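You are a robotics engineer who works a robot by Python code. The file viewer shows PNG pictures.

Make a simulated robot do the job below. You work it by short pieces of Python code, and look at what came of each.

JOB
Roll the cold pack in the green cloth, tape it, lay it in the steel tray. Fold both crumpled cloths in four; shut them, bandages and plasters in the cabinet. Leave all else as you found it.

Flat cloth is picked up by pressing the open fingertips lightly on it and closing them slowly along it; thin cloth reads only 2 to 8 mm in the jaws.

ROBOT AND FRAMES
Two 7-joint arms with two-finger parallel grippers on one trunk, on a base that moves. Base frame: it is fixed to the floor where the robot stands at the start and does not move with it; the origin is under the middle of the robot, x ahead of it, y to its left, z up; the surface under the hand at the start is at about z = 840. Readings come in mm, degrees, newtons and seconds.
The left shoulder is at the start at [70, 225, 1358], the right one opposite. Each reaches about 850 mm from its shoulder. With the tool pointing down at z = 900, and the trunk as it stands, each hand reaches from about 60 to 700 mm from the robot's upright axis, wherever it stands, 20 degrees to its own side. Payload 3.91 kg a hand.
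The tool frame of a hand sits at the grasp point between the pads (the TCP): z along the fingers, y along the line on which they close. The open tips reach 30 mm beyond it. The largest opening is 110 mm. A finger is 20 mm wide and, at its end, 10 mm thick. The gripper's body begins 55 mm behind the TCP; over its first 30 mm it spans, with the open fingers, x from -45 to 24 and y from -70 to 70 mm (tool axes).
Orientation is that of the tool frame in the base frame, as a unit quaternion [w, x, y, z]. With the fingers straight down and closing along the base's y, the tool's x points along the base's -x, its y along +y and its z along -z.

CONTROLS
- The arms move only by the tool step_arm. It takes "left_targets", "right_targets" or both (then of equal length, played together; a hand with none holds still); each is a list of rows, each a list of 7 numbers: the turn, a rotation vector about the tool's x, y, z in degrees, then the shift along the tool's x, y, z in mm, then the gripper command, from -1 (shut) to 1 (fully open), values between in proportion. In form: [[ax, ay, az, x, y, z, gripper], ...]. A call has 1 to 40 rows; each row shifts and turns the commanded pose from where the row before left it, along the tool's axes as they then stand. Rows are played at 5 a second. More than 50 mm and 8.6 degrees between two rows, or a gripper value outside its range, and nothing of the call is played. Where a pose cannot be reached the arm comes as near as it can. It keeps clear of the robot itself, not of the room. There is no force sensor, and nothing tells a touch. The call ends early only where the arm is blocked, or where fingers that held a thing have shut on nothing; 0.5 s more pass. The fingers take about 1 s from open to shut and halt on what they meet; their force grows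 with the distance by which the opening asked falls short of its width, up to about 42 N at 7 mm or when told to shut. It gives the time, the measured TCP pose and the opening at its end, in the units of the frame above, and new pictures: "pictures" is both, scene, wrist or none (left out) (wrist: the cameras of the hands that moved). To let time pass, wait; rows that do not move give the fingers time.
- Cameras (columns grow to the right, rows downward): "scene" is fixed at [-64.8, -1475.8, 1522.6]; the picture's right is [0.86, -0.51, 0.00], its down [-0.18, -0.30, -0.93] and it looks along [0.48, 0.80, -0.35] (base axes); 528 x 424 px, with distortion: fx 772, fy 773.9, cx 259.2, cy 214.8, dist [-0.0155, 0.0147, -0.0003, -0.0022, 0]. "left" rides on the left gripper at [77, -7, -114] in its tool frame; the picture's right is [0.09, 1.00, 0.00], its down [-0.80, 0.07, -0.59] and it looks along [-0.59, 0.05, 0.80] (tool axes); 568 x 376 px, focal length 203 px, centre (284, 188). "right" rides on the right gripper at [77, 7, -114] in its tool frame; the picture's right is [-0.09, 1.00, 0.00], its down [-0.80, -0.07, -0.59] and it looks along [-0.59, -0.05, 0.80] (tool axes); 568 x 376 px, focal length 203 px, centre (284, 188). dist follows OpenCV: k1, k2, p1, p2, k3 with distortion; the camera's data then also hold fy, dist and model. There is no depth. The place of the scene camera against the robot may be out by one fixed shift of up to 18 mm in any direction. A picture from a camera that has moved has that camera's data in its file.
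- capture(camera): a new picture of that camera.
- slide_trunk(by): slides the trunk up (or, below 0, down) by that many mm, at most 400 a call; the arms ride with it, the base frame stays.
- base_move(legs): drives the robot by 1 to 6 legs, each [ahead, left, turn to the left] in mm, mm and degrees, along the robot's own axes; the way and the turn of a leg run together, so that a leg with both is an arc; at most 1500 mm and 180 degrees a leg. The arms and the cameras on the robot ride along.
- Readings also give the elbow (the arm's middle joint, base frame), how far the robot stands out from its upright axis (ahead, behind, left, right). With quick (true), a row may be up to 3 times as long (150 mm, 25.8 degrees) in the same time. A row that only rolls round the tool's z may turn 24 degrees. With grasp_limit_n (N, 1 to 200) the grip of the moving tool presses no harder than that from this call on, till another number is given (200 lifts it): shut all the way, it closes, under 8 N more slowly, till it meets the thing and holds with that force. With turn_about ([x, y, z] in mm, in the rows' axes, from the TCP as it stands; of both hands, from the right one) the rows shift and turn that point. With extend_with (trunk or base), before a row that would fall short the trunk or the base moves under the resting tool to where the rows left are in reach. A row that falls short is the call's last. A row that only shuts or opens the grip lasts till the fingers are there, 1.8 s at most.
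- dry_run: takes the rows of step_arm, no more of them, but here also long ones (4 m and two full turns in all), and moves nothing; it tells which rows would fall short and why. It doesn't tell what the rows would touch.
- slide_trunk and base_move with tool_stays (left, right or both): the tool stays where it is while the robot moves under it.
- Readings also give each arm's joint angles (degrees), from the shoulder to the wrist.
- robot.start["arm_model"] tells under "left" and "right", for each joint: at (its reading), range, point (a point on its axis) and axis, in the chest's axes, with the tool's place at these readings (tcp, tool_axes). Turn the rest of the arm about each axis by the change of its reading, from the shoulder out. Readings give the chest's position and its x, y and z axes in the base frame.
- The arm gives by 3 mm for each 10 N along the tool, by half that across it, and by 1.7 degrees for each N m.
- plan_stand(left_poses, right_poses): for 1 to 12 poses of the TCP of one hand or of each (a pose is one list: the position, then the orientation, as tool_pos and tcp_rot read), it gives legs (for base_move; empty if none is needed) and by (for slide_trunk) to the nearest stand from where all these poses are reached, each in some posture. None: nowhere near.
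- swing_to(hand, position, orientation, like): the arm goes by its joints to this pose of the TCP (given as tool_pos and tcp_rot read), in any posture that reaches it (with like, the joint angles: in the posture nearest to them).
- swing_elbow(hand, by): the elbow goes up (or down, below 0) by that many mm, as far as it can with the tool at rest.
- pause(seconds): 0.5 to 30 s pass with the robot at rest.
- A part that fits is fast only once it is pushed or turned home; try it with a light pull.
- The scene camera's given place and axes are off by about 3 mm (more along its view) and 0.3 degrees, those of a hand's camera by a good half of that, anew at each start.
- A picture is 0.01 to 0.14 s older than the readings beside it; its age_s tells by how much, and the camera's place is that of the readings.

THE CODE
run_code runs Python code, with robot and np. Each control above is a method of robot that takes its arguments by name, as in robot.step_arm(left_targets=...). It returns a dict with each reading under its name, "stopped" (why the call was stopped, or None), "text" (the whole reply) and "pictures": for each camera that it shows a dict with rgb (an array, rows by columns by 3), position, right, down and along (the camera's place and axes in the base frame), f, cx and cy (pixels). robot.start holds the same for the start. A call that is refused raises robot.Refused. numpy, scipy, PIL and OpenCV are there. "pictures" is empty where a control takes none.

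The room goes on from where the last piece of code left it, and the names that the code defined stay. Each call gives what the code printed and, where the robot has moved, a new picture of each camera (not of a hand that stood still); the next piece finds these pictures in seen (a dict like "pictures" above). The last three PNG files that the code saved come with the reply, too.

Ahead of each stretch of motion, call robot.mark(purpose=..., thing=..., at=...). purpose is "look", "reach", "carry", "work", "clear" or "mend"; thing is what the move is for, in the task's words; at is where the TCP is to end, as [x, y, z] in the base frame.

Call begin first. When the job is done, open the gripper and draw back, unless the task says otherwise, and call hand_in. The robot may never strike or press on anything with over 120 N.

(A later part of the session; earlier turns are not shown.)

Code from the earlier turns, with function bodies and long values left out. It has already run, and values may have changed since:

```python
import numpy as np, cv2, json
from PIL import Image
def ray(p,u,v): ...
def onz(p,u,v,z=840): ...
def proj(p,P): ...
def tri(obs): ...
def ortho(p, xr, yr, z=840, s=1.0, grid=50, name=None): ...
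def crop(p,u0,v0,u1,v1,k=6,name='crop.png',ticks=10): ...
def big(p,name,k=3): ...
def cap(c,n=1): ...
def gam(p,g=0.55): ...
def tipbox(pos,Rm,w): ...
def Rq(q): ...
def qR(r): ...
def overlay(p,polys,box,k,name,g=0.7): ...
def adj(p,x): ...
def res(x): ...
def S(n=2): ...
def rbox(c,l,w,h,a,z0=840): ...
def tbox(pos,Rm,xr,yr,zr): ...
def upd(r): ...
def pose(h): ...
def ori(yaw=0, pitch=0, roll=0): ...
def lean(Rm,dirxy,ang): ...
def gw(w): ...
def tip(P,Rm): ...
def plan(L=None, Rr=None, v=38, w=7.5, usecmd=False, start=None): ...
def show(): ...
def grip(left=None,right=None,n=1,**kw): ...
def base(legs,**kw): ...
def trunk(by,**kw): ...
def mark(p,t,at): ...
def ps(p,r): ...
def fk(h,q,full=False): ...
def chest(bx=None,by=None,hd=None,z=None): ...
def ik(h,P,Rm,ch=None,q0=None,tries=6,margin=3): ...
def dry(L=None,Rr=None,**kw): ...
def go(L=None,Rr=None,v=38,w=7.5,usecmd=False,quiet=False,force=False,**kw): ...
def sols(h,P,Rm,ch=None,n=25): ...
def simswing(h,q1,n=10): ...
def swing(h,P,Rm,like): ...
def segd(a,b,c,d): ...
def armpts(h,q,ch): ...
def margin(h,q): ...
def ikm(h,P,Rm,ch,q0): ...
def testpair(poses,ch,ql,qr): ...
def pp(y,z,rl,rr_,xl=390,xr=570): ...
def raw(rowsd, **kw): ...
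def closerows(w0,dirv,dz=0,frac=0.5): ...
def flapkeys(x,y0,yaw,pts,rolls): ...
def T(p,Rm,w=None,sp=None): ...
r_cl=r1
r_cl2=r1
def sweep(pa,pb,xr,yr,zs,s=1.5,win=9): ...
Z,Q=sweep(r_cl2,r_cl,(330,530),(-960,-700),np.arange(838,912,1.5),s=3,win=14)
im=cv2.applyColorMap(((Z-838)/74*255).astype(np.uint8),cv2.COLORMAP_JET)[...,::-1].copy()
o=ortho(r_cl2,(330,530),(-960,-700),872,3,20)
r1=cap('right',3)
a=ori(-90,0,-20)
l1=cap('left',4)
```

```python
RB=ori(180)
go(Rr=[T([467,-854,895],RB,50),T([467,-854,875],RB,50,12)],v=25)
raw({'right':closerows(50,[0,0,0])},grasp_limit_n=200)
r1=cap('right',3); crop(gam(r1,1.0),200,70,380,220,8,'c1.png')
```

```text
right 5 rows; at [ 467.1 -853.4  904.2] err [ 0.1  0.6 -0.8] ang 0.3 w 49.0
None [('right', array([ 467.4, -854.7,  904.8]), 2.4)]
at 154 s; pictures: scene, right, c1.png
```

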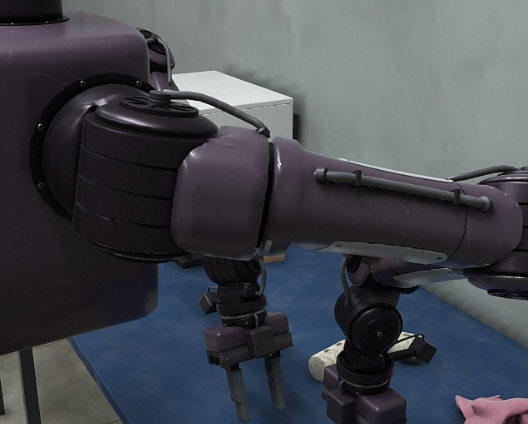

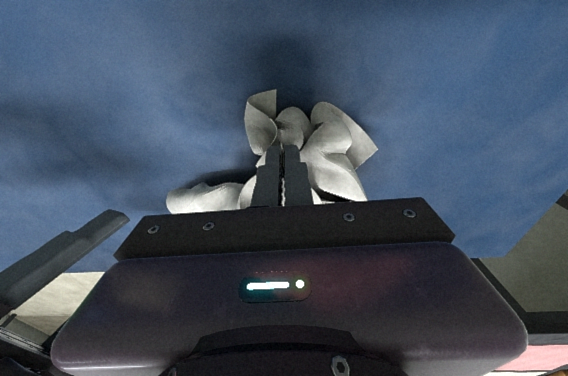

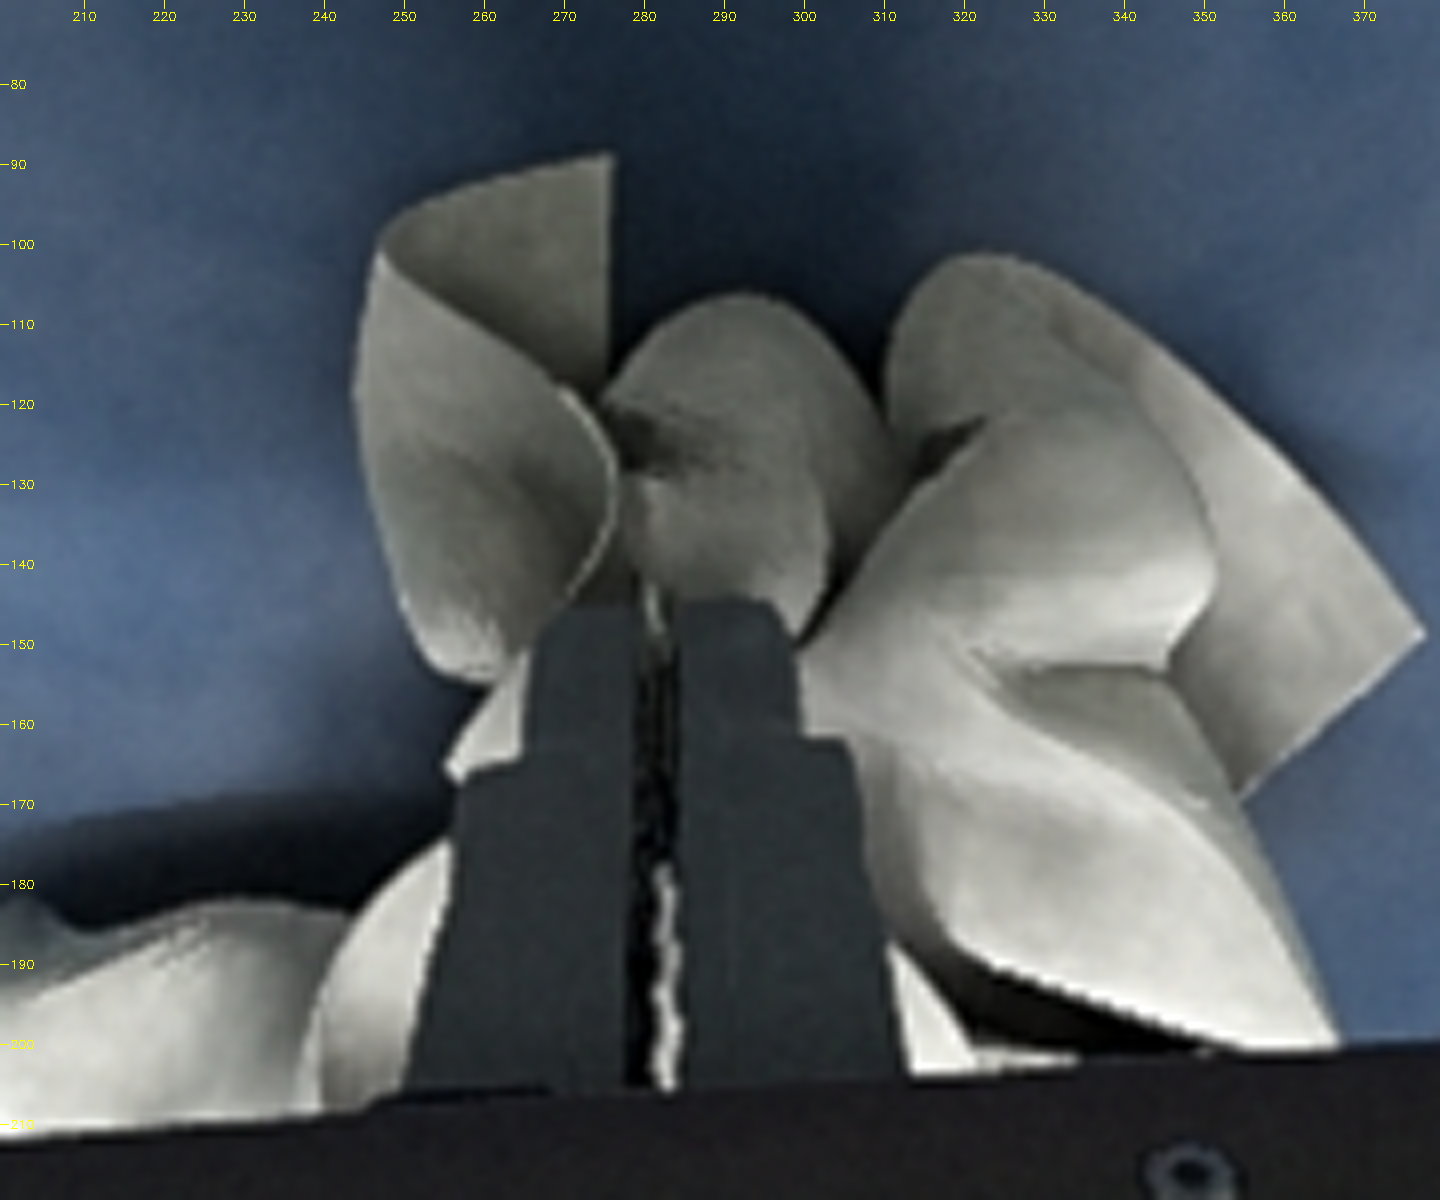

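```python
Rk=[T([455,-865,925],ori(170),None,25),T([425,-950,985],ori(125),None,25),T([420,-1020,1010],ori(90),None,25)]
if dry(Rr=Rk):
    mark('work','white crumpled cloth',Rk[-1][0])
    go(Rr=Rk); show()
    r1=cap('right',3); l1=cap('left',3); crop(r1,150,30,450,230,5,'c1.png'); crop(l1,150,70,450,230,5,'c2.png')
```

```text
14 rows: every row is in reach
right 14 rows; at [  420.5 -1021.6  1040. ] err [ 0.5 -1.6  0. ] ang 0.6 w 2.1
left [ 408.3 -702.8  923.1] z [-0.0, -0.35, -0.94] y [1.0, -0.0, 0.0] w 45.1 q [85.0, 37.0, -126.0, 115.0, -35.0, -13.0, 68.0] el [386.0, -371.0, 1330.0]
right [  420.5 -1021.6  1040. ] z [-0.01, -0.0, -1.0] y [-1.0, -0.01, 0.01] w 2.1 q [96.0, 67.0, -109.0, 128.0, -78.0, -7.0, 59.0] el [272.0, -1257.0, 1370.0]
base [66.3, -760.8, 0.3] chest [73.6, -764.0, 1363.6] t 157.0
at 158 s; pictures: scene, right, c1.png, c2.png
```

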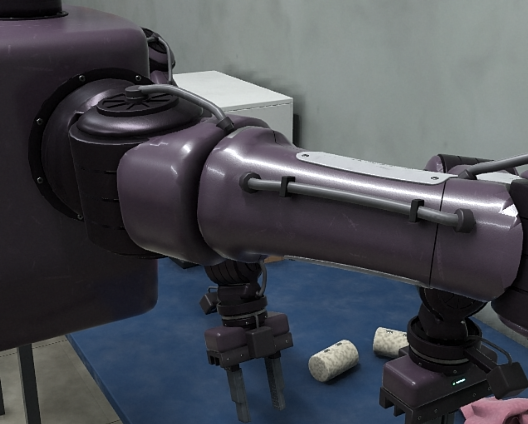

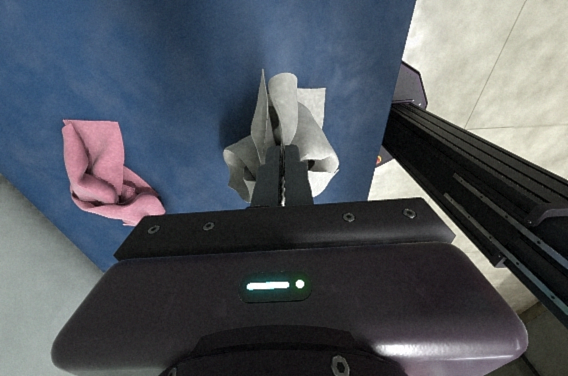

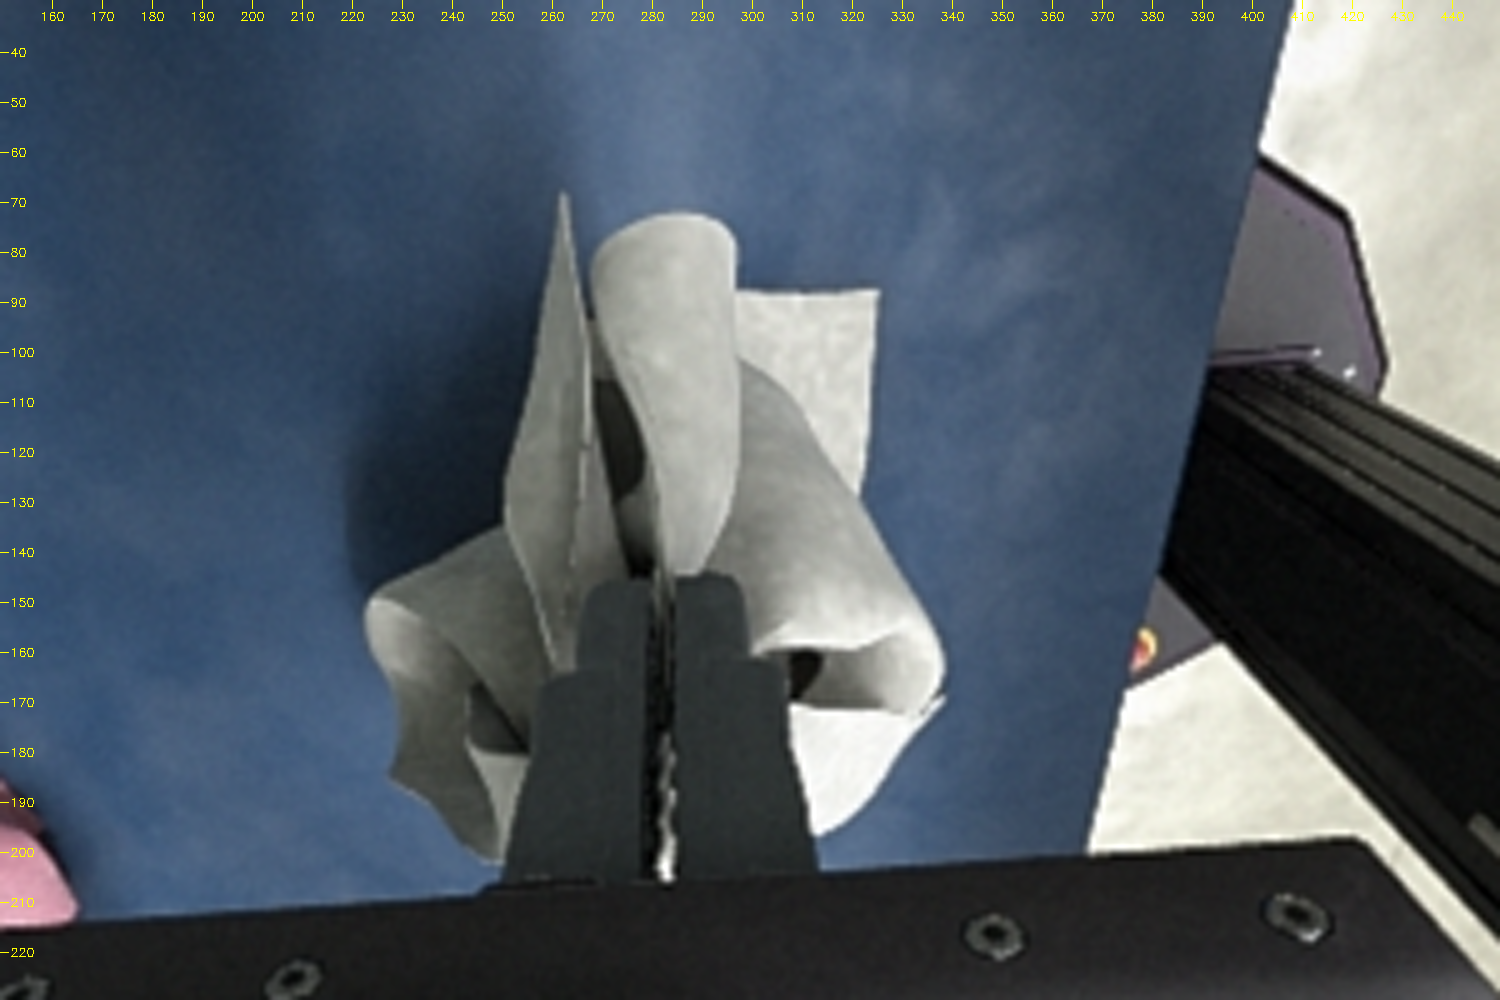

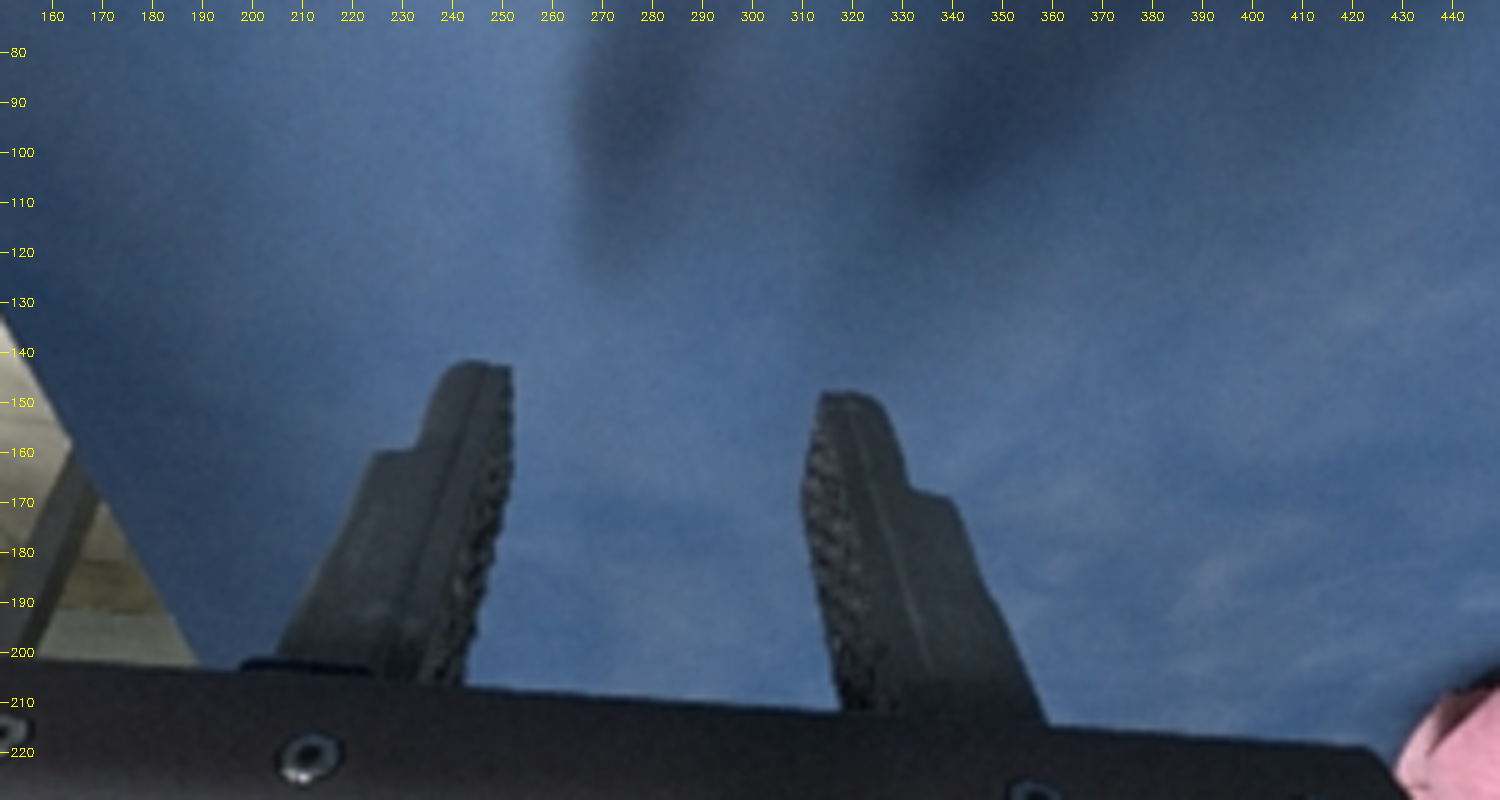

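```python
r_pink0=r1
a=ori(-90,0,-45)
Lk=[T([420,-690,960],ori(-90,0,-30),40),T([450,-660,1040],a,40)]
for rm in (ori(90),ori(90,0,20),ori(90,0,40)):
    Rk=[T([440,-980,1130],ori(90)),T([460,-900,1250],rm)]
    if dry(L=Lk,Rr=Rk): break
```

```text
9 rows: every row is in reach
at 158 s; pictures: scene
```

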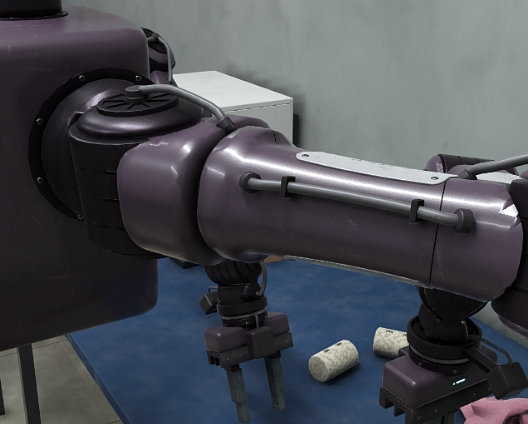

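```python
mark('work','white crumpled cloth',Rk[-1][0])
go(L=Lk,Rr=Rk,v=32); upd(robot.pause(seconds=0.8)); show()
r1=cap('right',2); l1=cap('left',2); crop(r1,150,30,450,230,5,'c1.png'); crop(l1,150,30,450,230,5,'c2.png')
```

```text
left 10 rows; at [ 449.6 -638.5 1061.8] err [-0.4  0.3  0.6] ang 0.2 w 39.2
right 10 rows; at [ 459.2 -899.  1280.7] err [-0.8  1.   0.7] ang 0.3 w 2.1
left [ 449.3 -638.4 1061.6] z [0.0, -0.7, -0.71] y [1.0, -0.0, 0.0] w 39.2 q [95.0, 70.0, -119.0, 123.0, -34.0, 18.0, 52.0] el [257.0, -262.0, 1364.9]
right [ 459.2 -898.8 1280.5] z [0.01, 0.0, -1.0] y [-1.0, 0.0, -0.01] w 2.1 q [148.0, 35.0, -120.0, 120.0, -73.0, 42.0, 80.0] el [285.0, -1146.0, 1574.0]
base [66.3, -760.8, 0.3] chest [73.2, -762.2, 1363.7] t 161.2
at 161 s; pictures: scene, right, left, c1.png, c2.png
```

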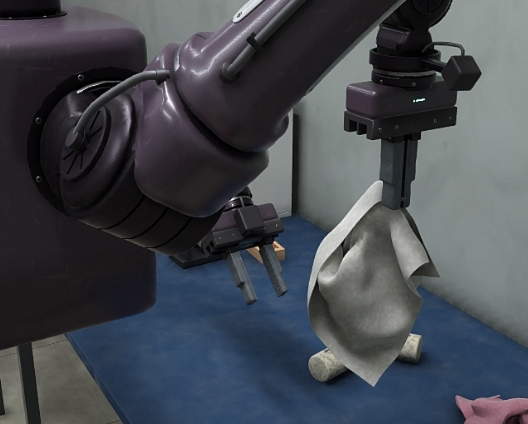

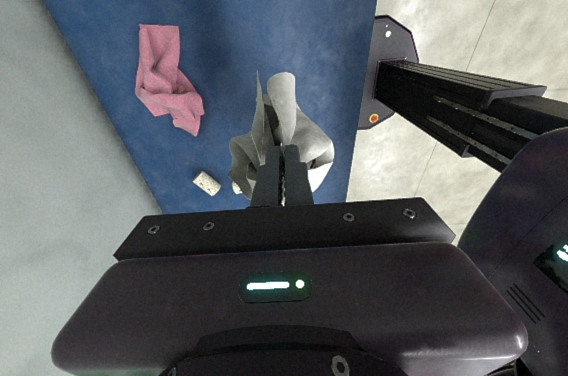

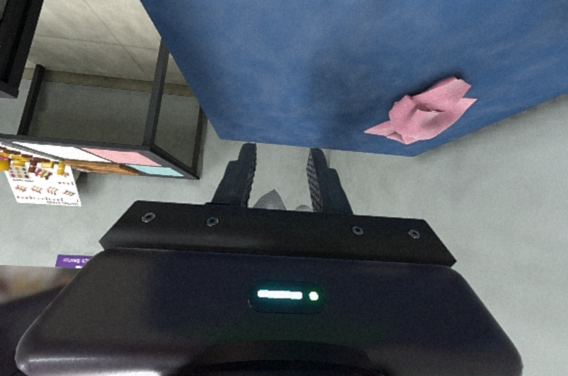

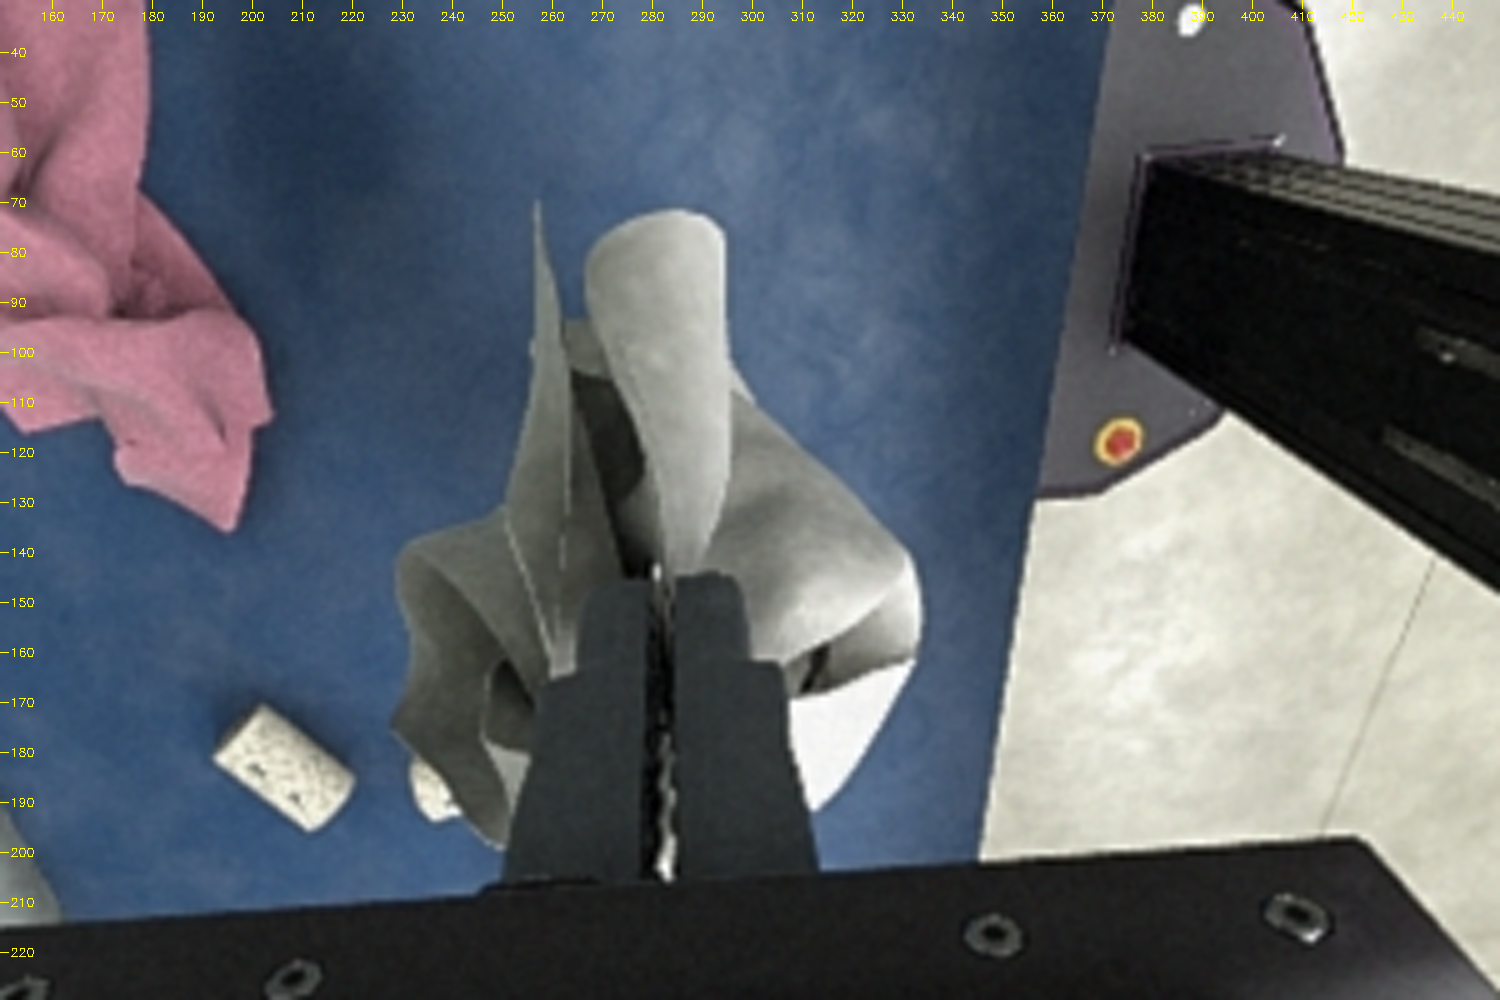

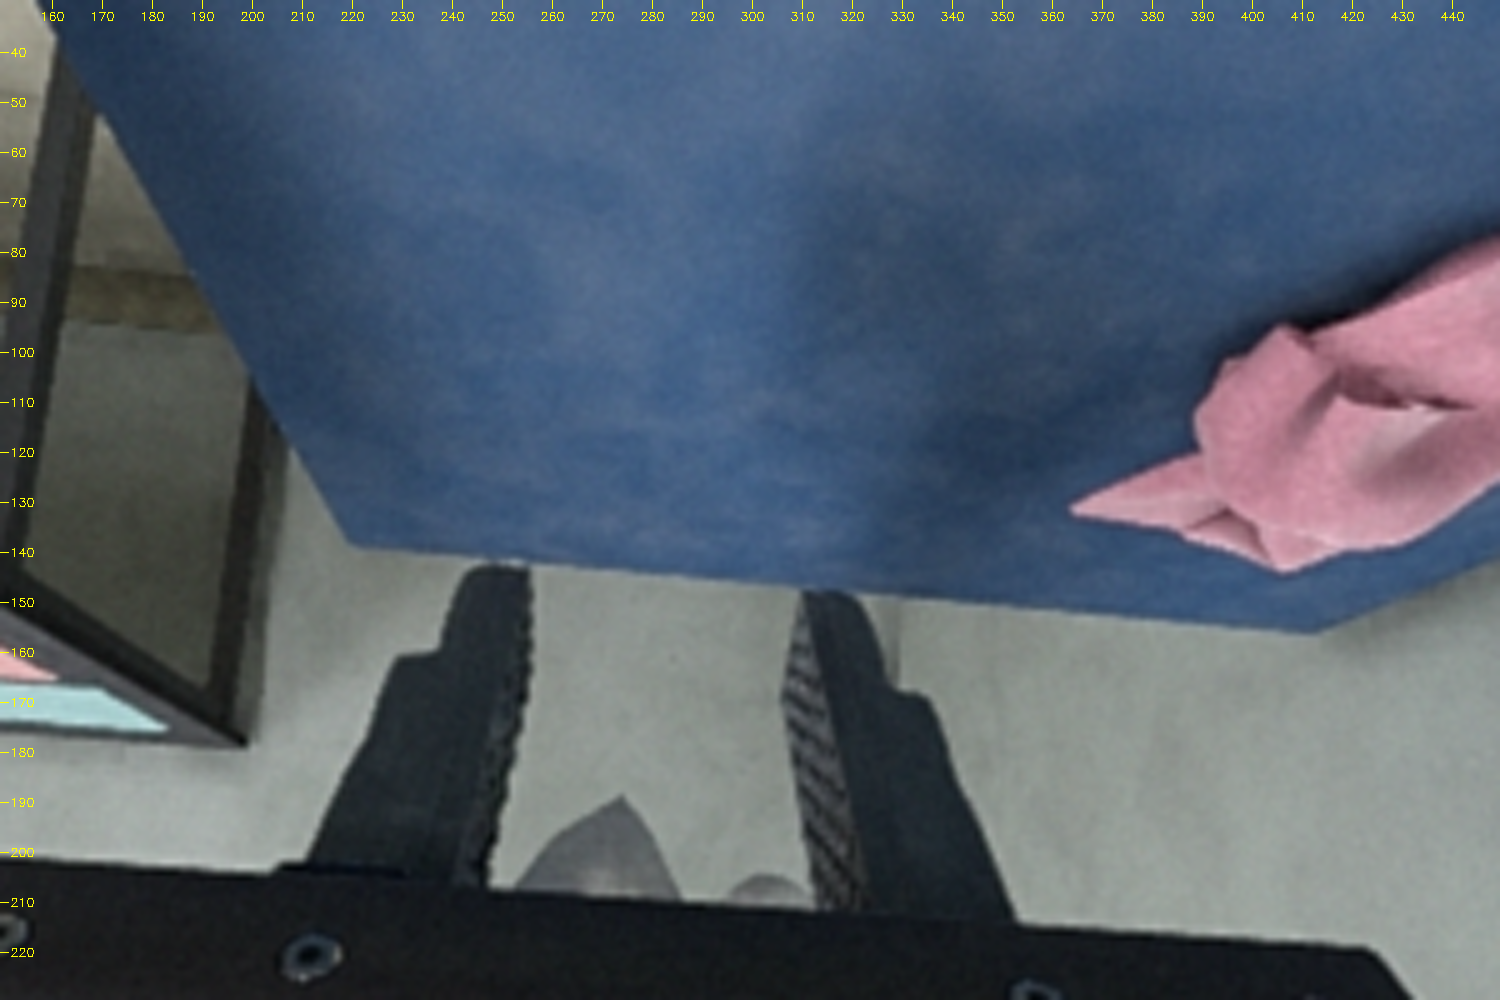

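```python
r_pink1=r1
s1=S(5); crop(gam(s1,.8),290,165,460,400,5,'c3.png')
print(tri([(s1,373,387),(l1,274,188.5)]),tri([(s1,439,276),(r1,257,69)]))
```

```text
(array([ 443.4, -898.5, 1029. ]), [array([ 0.2, -0.2]), array([-0.1, -0.1])]) (array([ 478.3, -953.7, 1182.7]), [array([1.1, 0.1]), array([1. , 0.8])])
at 161 s; pictures: c3.png
```

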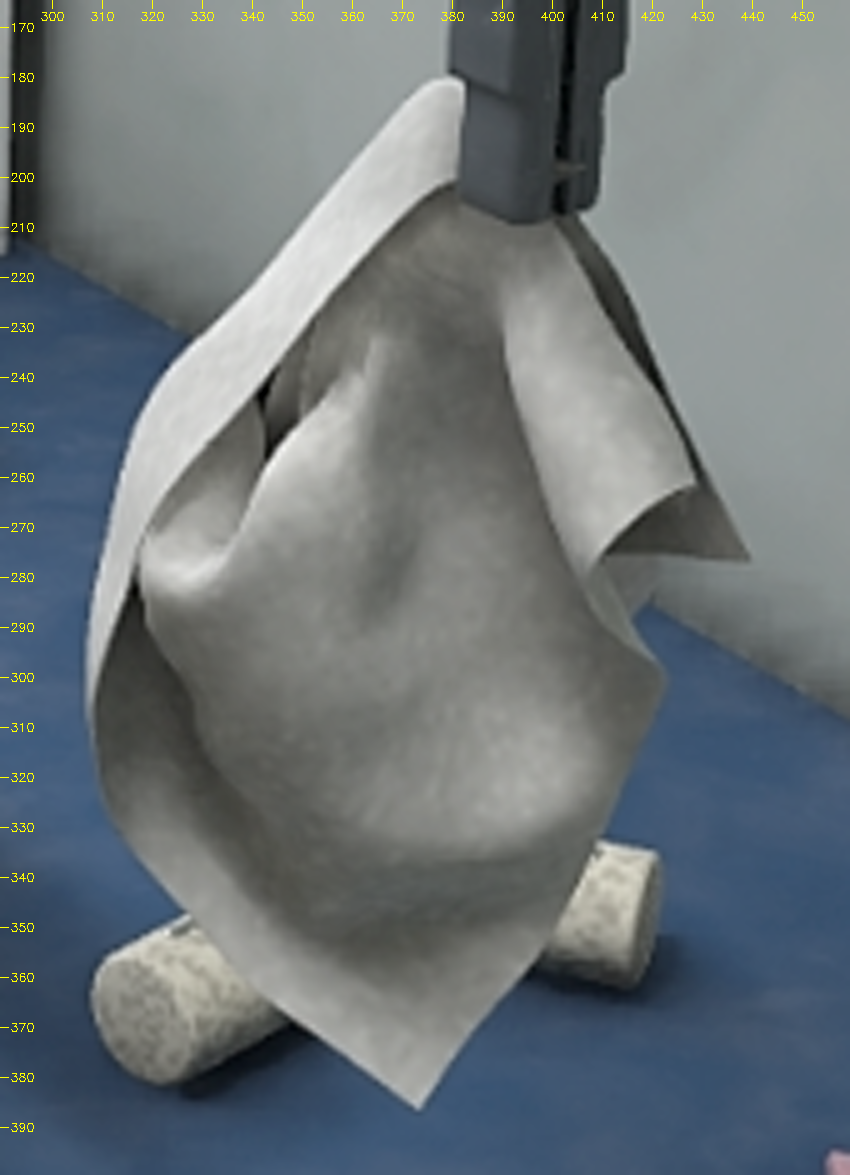

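```python
Rk=[T([462,-830,1075],ori(90)),T([455,-865,1020],ori(90),None,22),T([445,-935,955],ori(90),None,22),T([440,-1000,915],ori(90),None,22)]
a=ori(-90,0,-10)
Lk=[T([450,-660,1000],ori(-90,0,-35),36),T([450,-680,980],ori(-90,0,-30),36),T([450,-730,955],ori(-90,0,-20),36),T([450,-780,930],a,36)]
if dry(L=Lk,Rr=Rk):
    mark('mend','white crumpled cloth',Rk[-1][0])
    go(L=Lk,Rr=Rk); show()
    r1=cap('right',2); l1=cap('left',3); crop(r1,150,30,450,230,5,'c1.png'); crop(l1,150,50,450,230,5,'c2.png')
    ortho(l1,(330,580),(-1000,-700),z=841,s=3,grid=20,name='o1.png')
```

```text
17 rows: every row is in reach
left 17 rows; at [ 450.6 -776.3  959.1] err [ 0.6 -1.5 -0.4] ang 0.2 w 36.0
right 17 rows; at [  439.8 -1000.7   945.3] err [-0.2 -0.7  0.3] ang 0.4 w 2.1
left [ 450.6 -776.3  959.1] z [0.0, -0.18, -0.98] y [1.0, 0.0, 0.0] w 36.0 q [88.0, 16.0, -116.0, 103.0, -54.0, -7.0, 84.0] el [431.0, -472.0, 1346.0]
right [  439.8 -1000.7   945.3] z [0.0, 0.0, -1.0] y [-1.0, 0.01, -0.0] w 2.1 q [90.0, 55.0, -123.0, 115.0, -59.0, -14.0, 57.0] el [327.0, -1223.0, 1355.0]
base [66.3, -760.8, 0.3] chest [74.1, -764.7, 1365.1] t 165.6
at 166 s; pictures: scene, right, left, c1.png, c2.png, o1.png
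```

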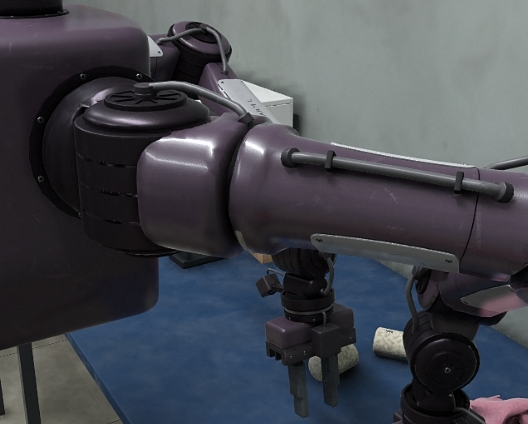

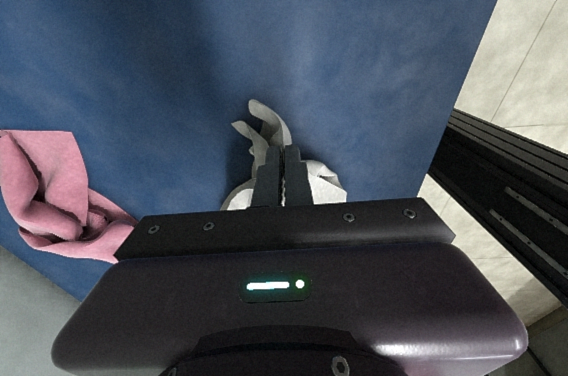

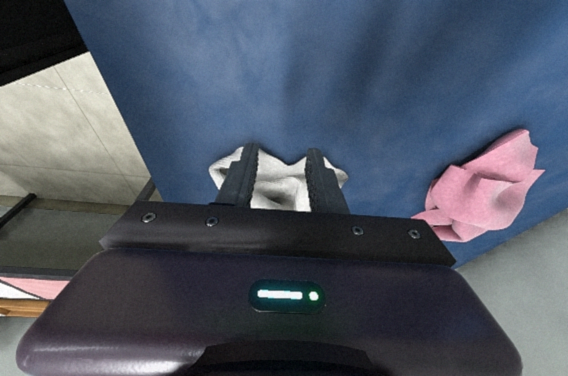

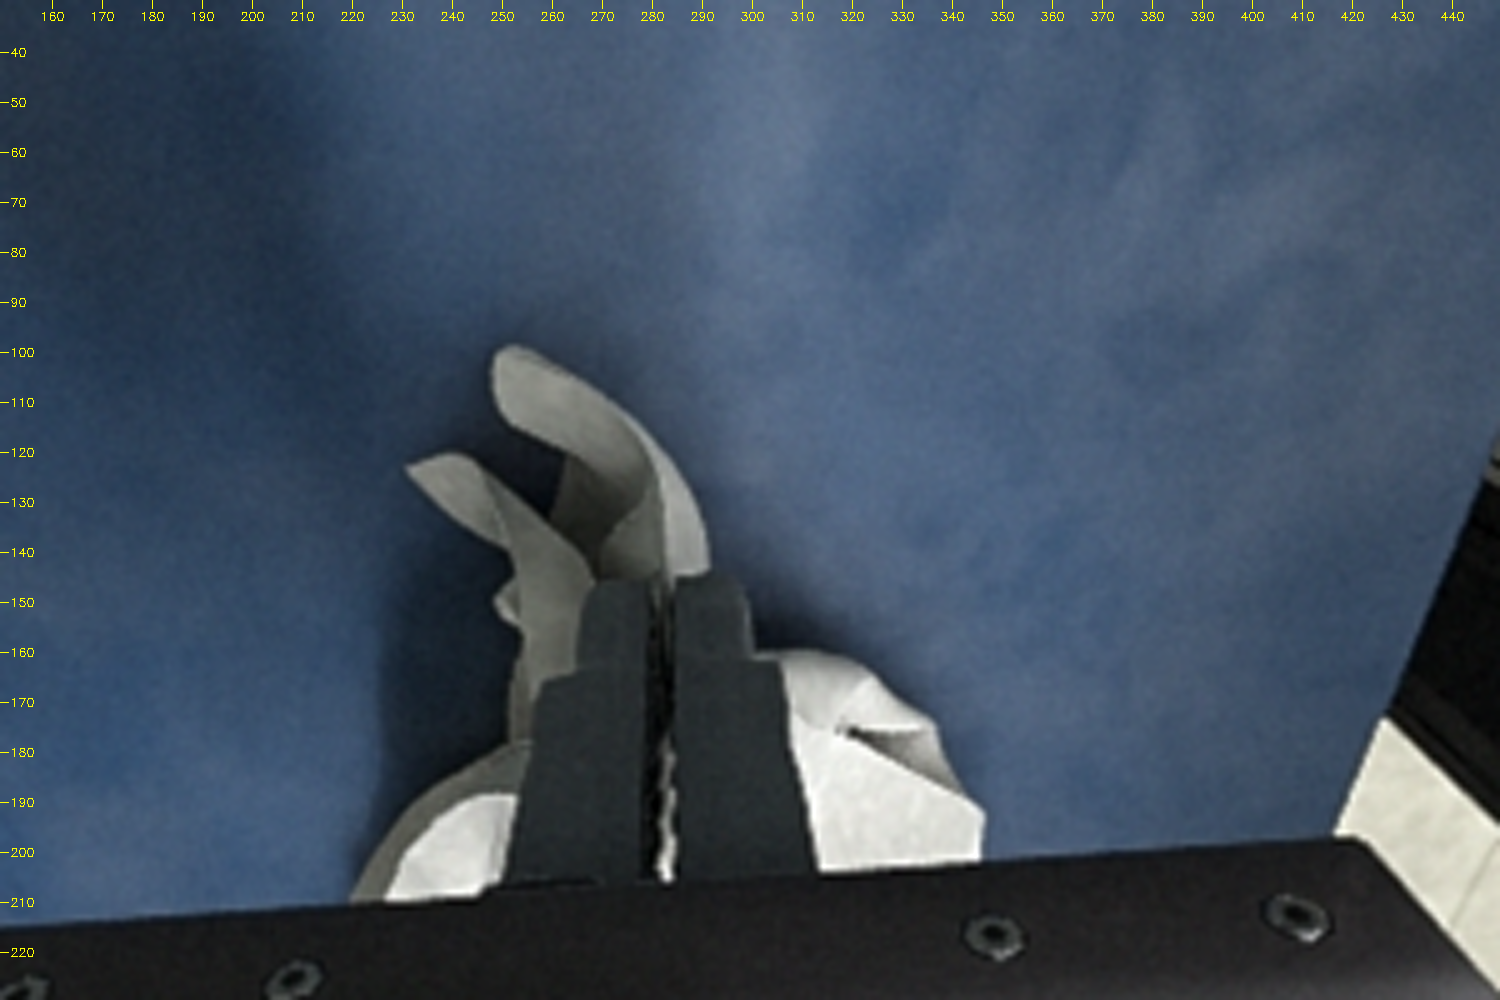

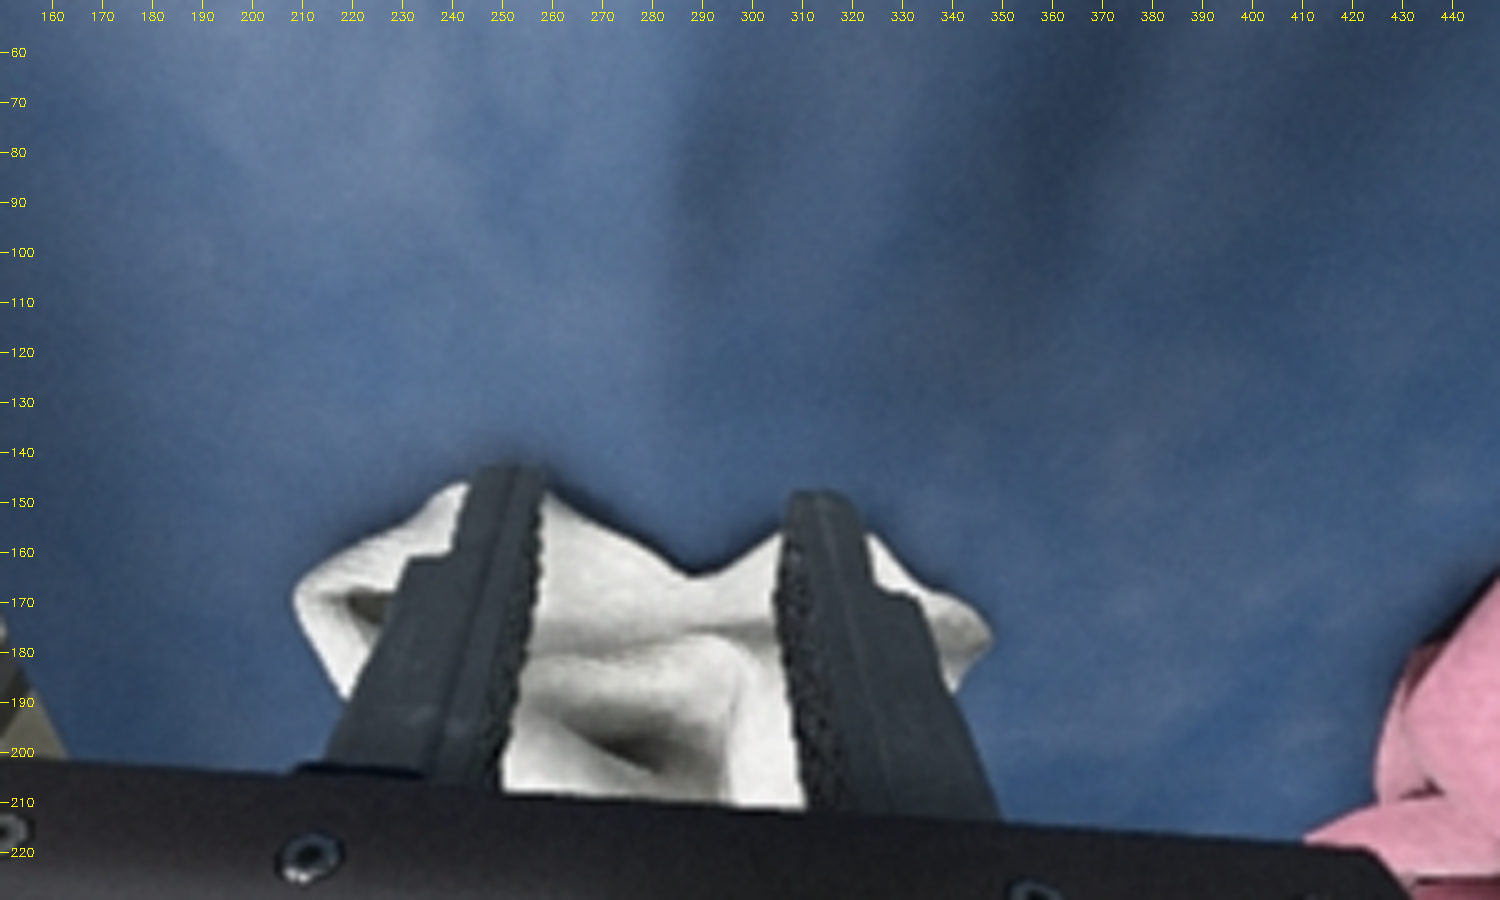

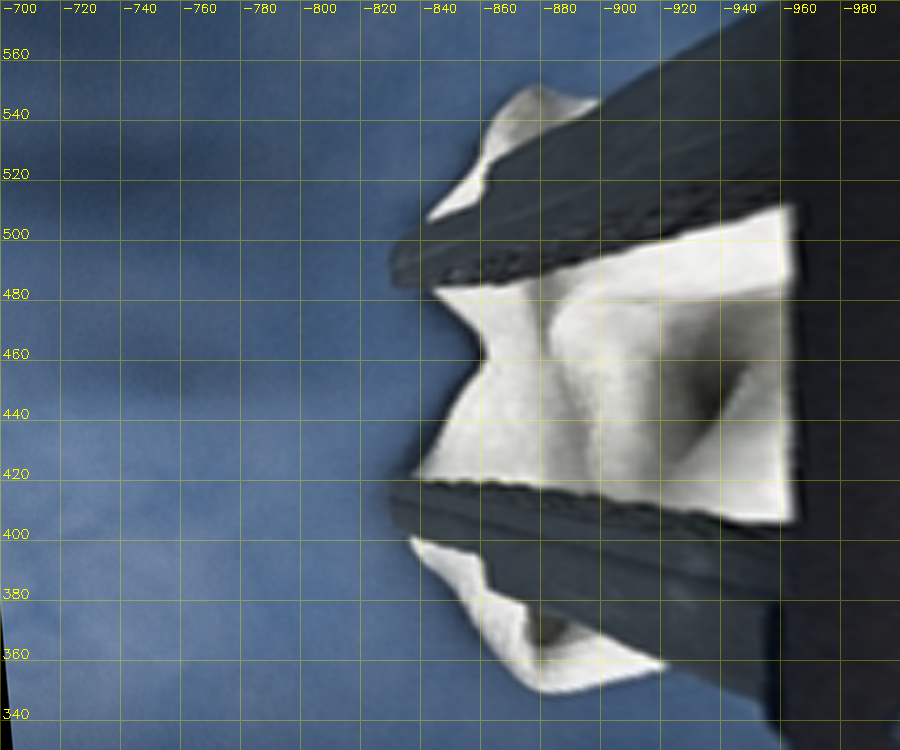

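```python
go(L=[T([425,-835,915],ori(-90,0,-5),40)])
l1=cap('left',4); crop(l1,170,50,420,215,6,'c2.png')
ortho(l1,(330,580),(-1000,-700),z=841,s=3,grid=20,name='o1.png')
```

```text
left 3 rows; at [ 425.3 -832.4  944.7] err [ 0.3 -0.  -0.2] ang 0.3 w 40.2
at 167 s; pictures: scene, left, c2.png, o1.png
```

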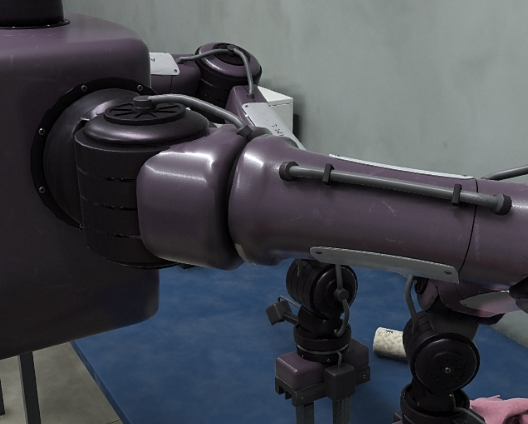

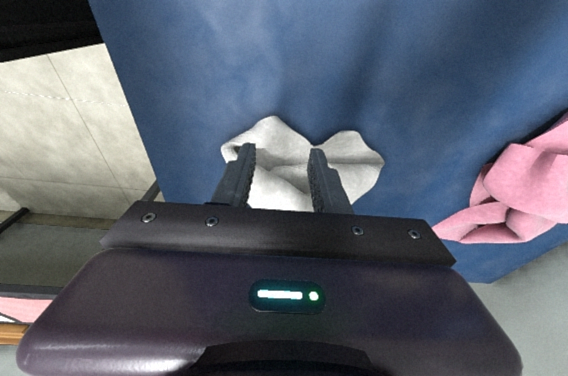

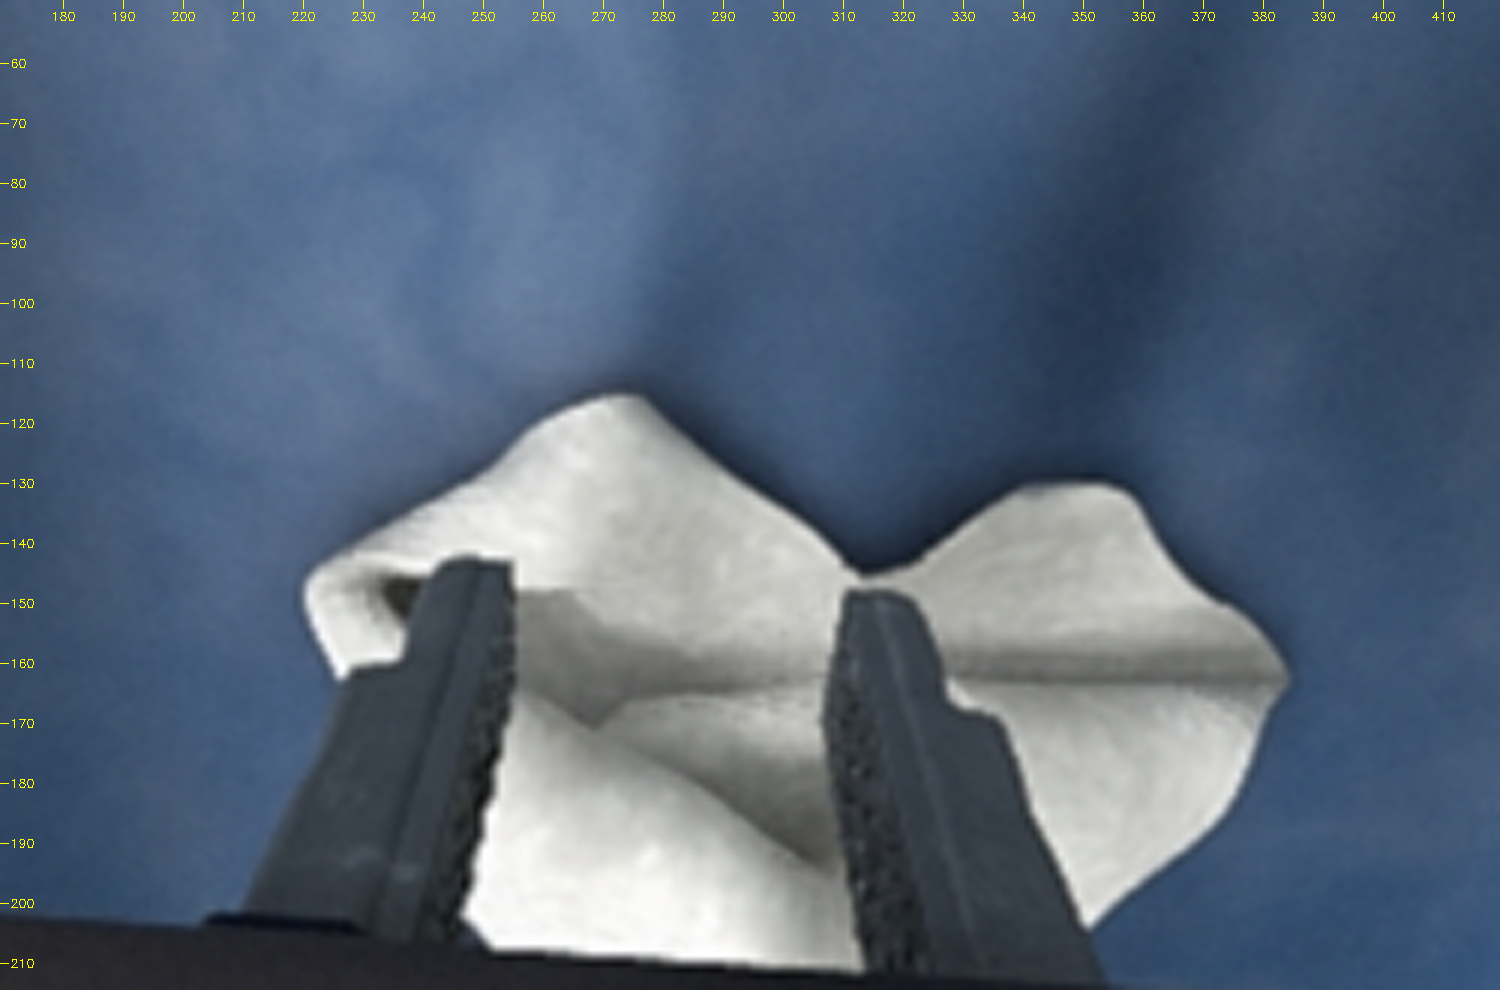

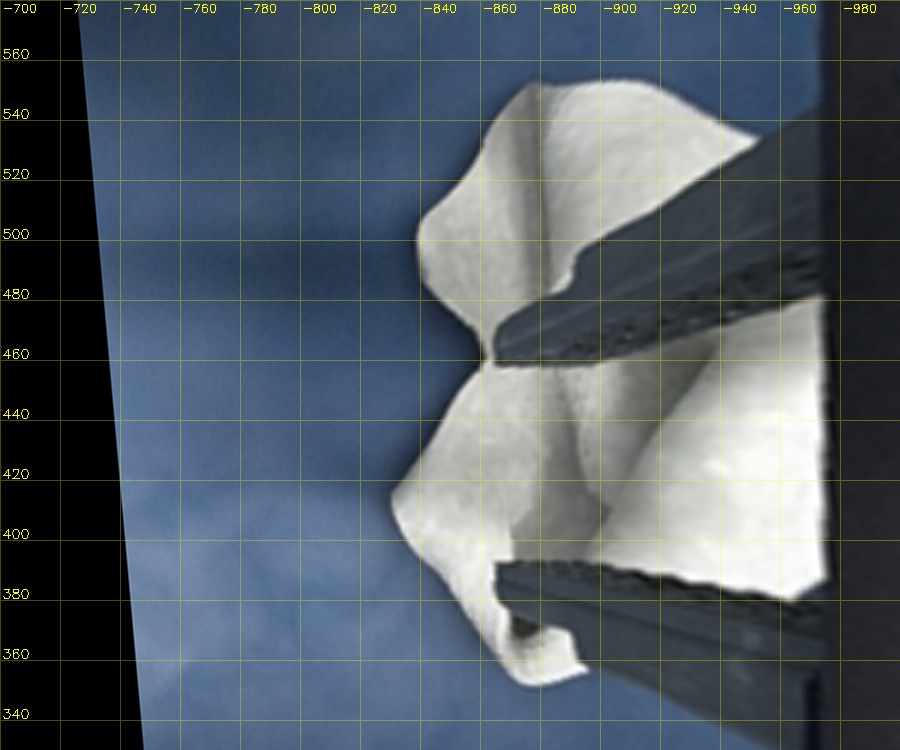

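```python
Lk=[T([430,-770,950],ori(-90,0,-15),45),T([440,-740,1010],ori(-90,0,-45),50),T([445,-790,1060],ori(-90,0,-70),50)]
Rk=[T([440,-1000,990],ori(85)),T([450,-960,1150],ori(65)),T([460,-910,1260],ori(50))]
if dry(L=Lk,Rr=Rk):
    mark('mend','white crumpled cloth',Lk[-1][0])
    go(L=Lk,Rr=Rk,v=32); upd(robot.pause(seconds=0.8)); show()
    l1=cap('left',2); s1=S(3); crop(l1,150,50,450,230,5,'c2.png'); crop(gam(s1,.8),280,165,470,400,5,'c3.png')
```

```text
11 rows: every row is in reach
left 13 rows; at [ 444.8 -760.8 1070.4] err [-0.2  1.   0.1] ang 0.1 w 47.9
right 13 rows; at [ 460.  -909.1 1289.4] err [ 0.   0.9 -0.6] ang 0.3 w 2.1
left [ 444.7 -760.7 1070.8] z [0.0, -0.94, -0.34] y [1.0, 0.0, -0.0] w 47.9 q [75.0, 58.0, -112.0, 118.0, -6.0, 20.0, 55.0] el [306.0, -294.0, 1305.0]
right [ 460.1 -908.9 1289.5] z [0.0, 0.0, -1.0] y [-0.77, 0.64, -0.0] w 2.1 q [150.0, 36.0, -120.0, 119.0, -75.0, 44.0, 116.0] el [275.0, -1149.0, 1572.0]
base [66.3, -760.8, 0.3] chest [73.3, -762.7, 1357.7] t 172.0
at 172 s; pictures: scene, right, left, c2.png, c3.png
```

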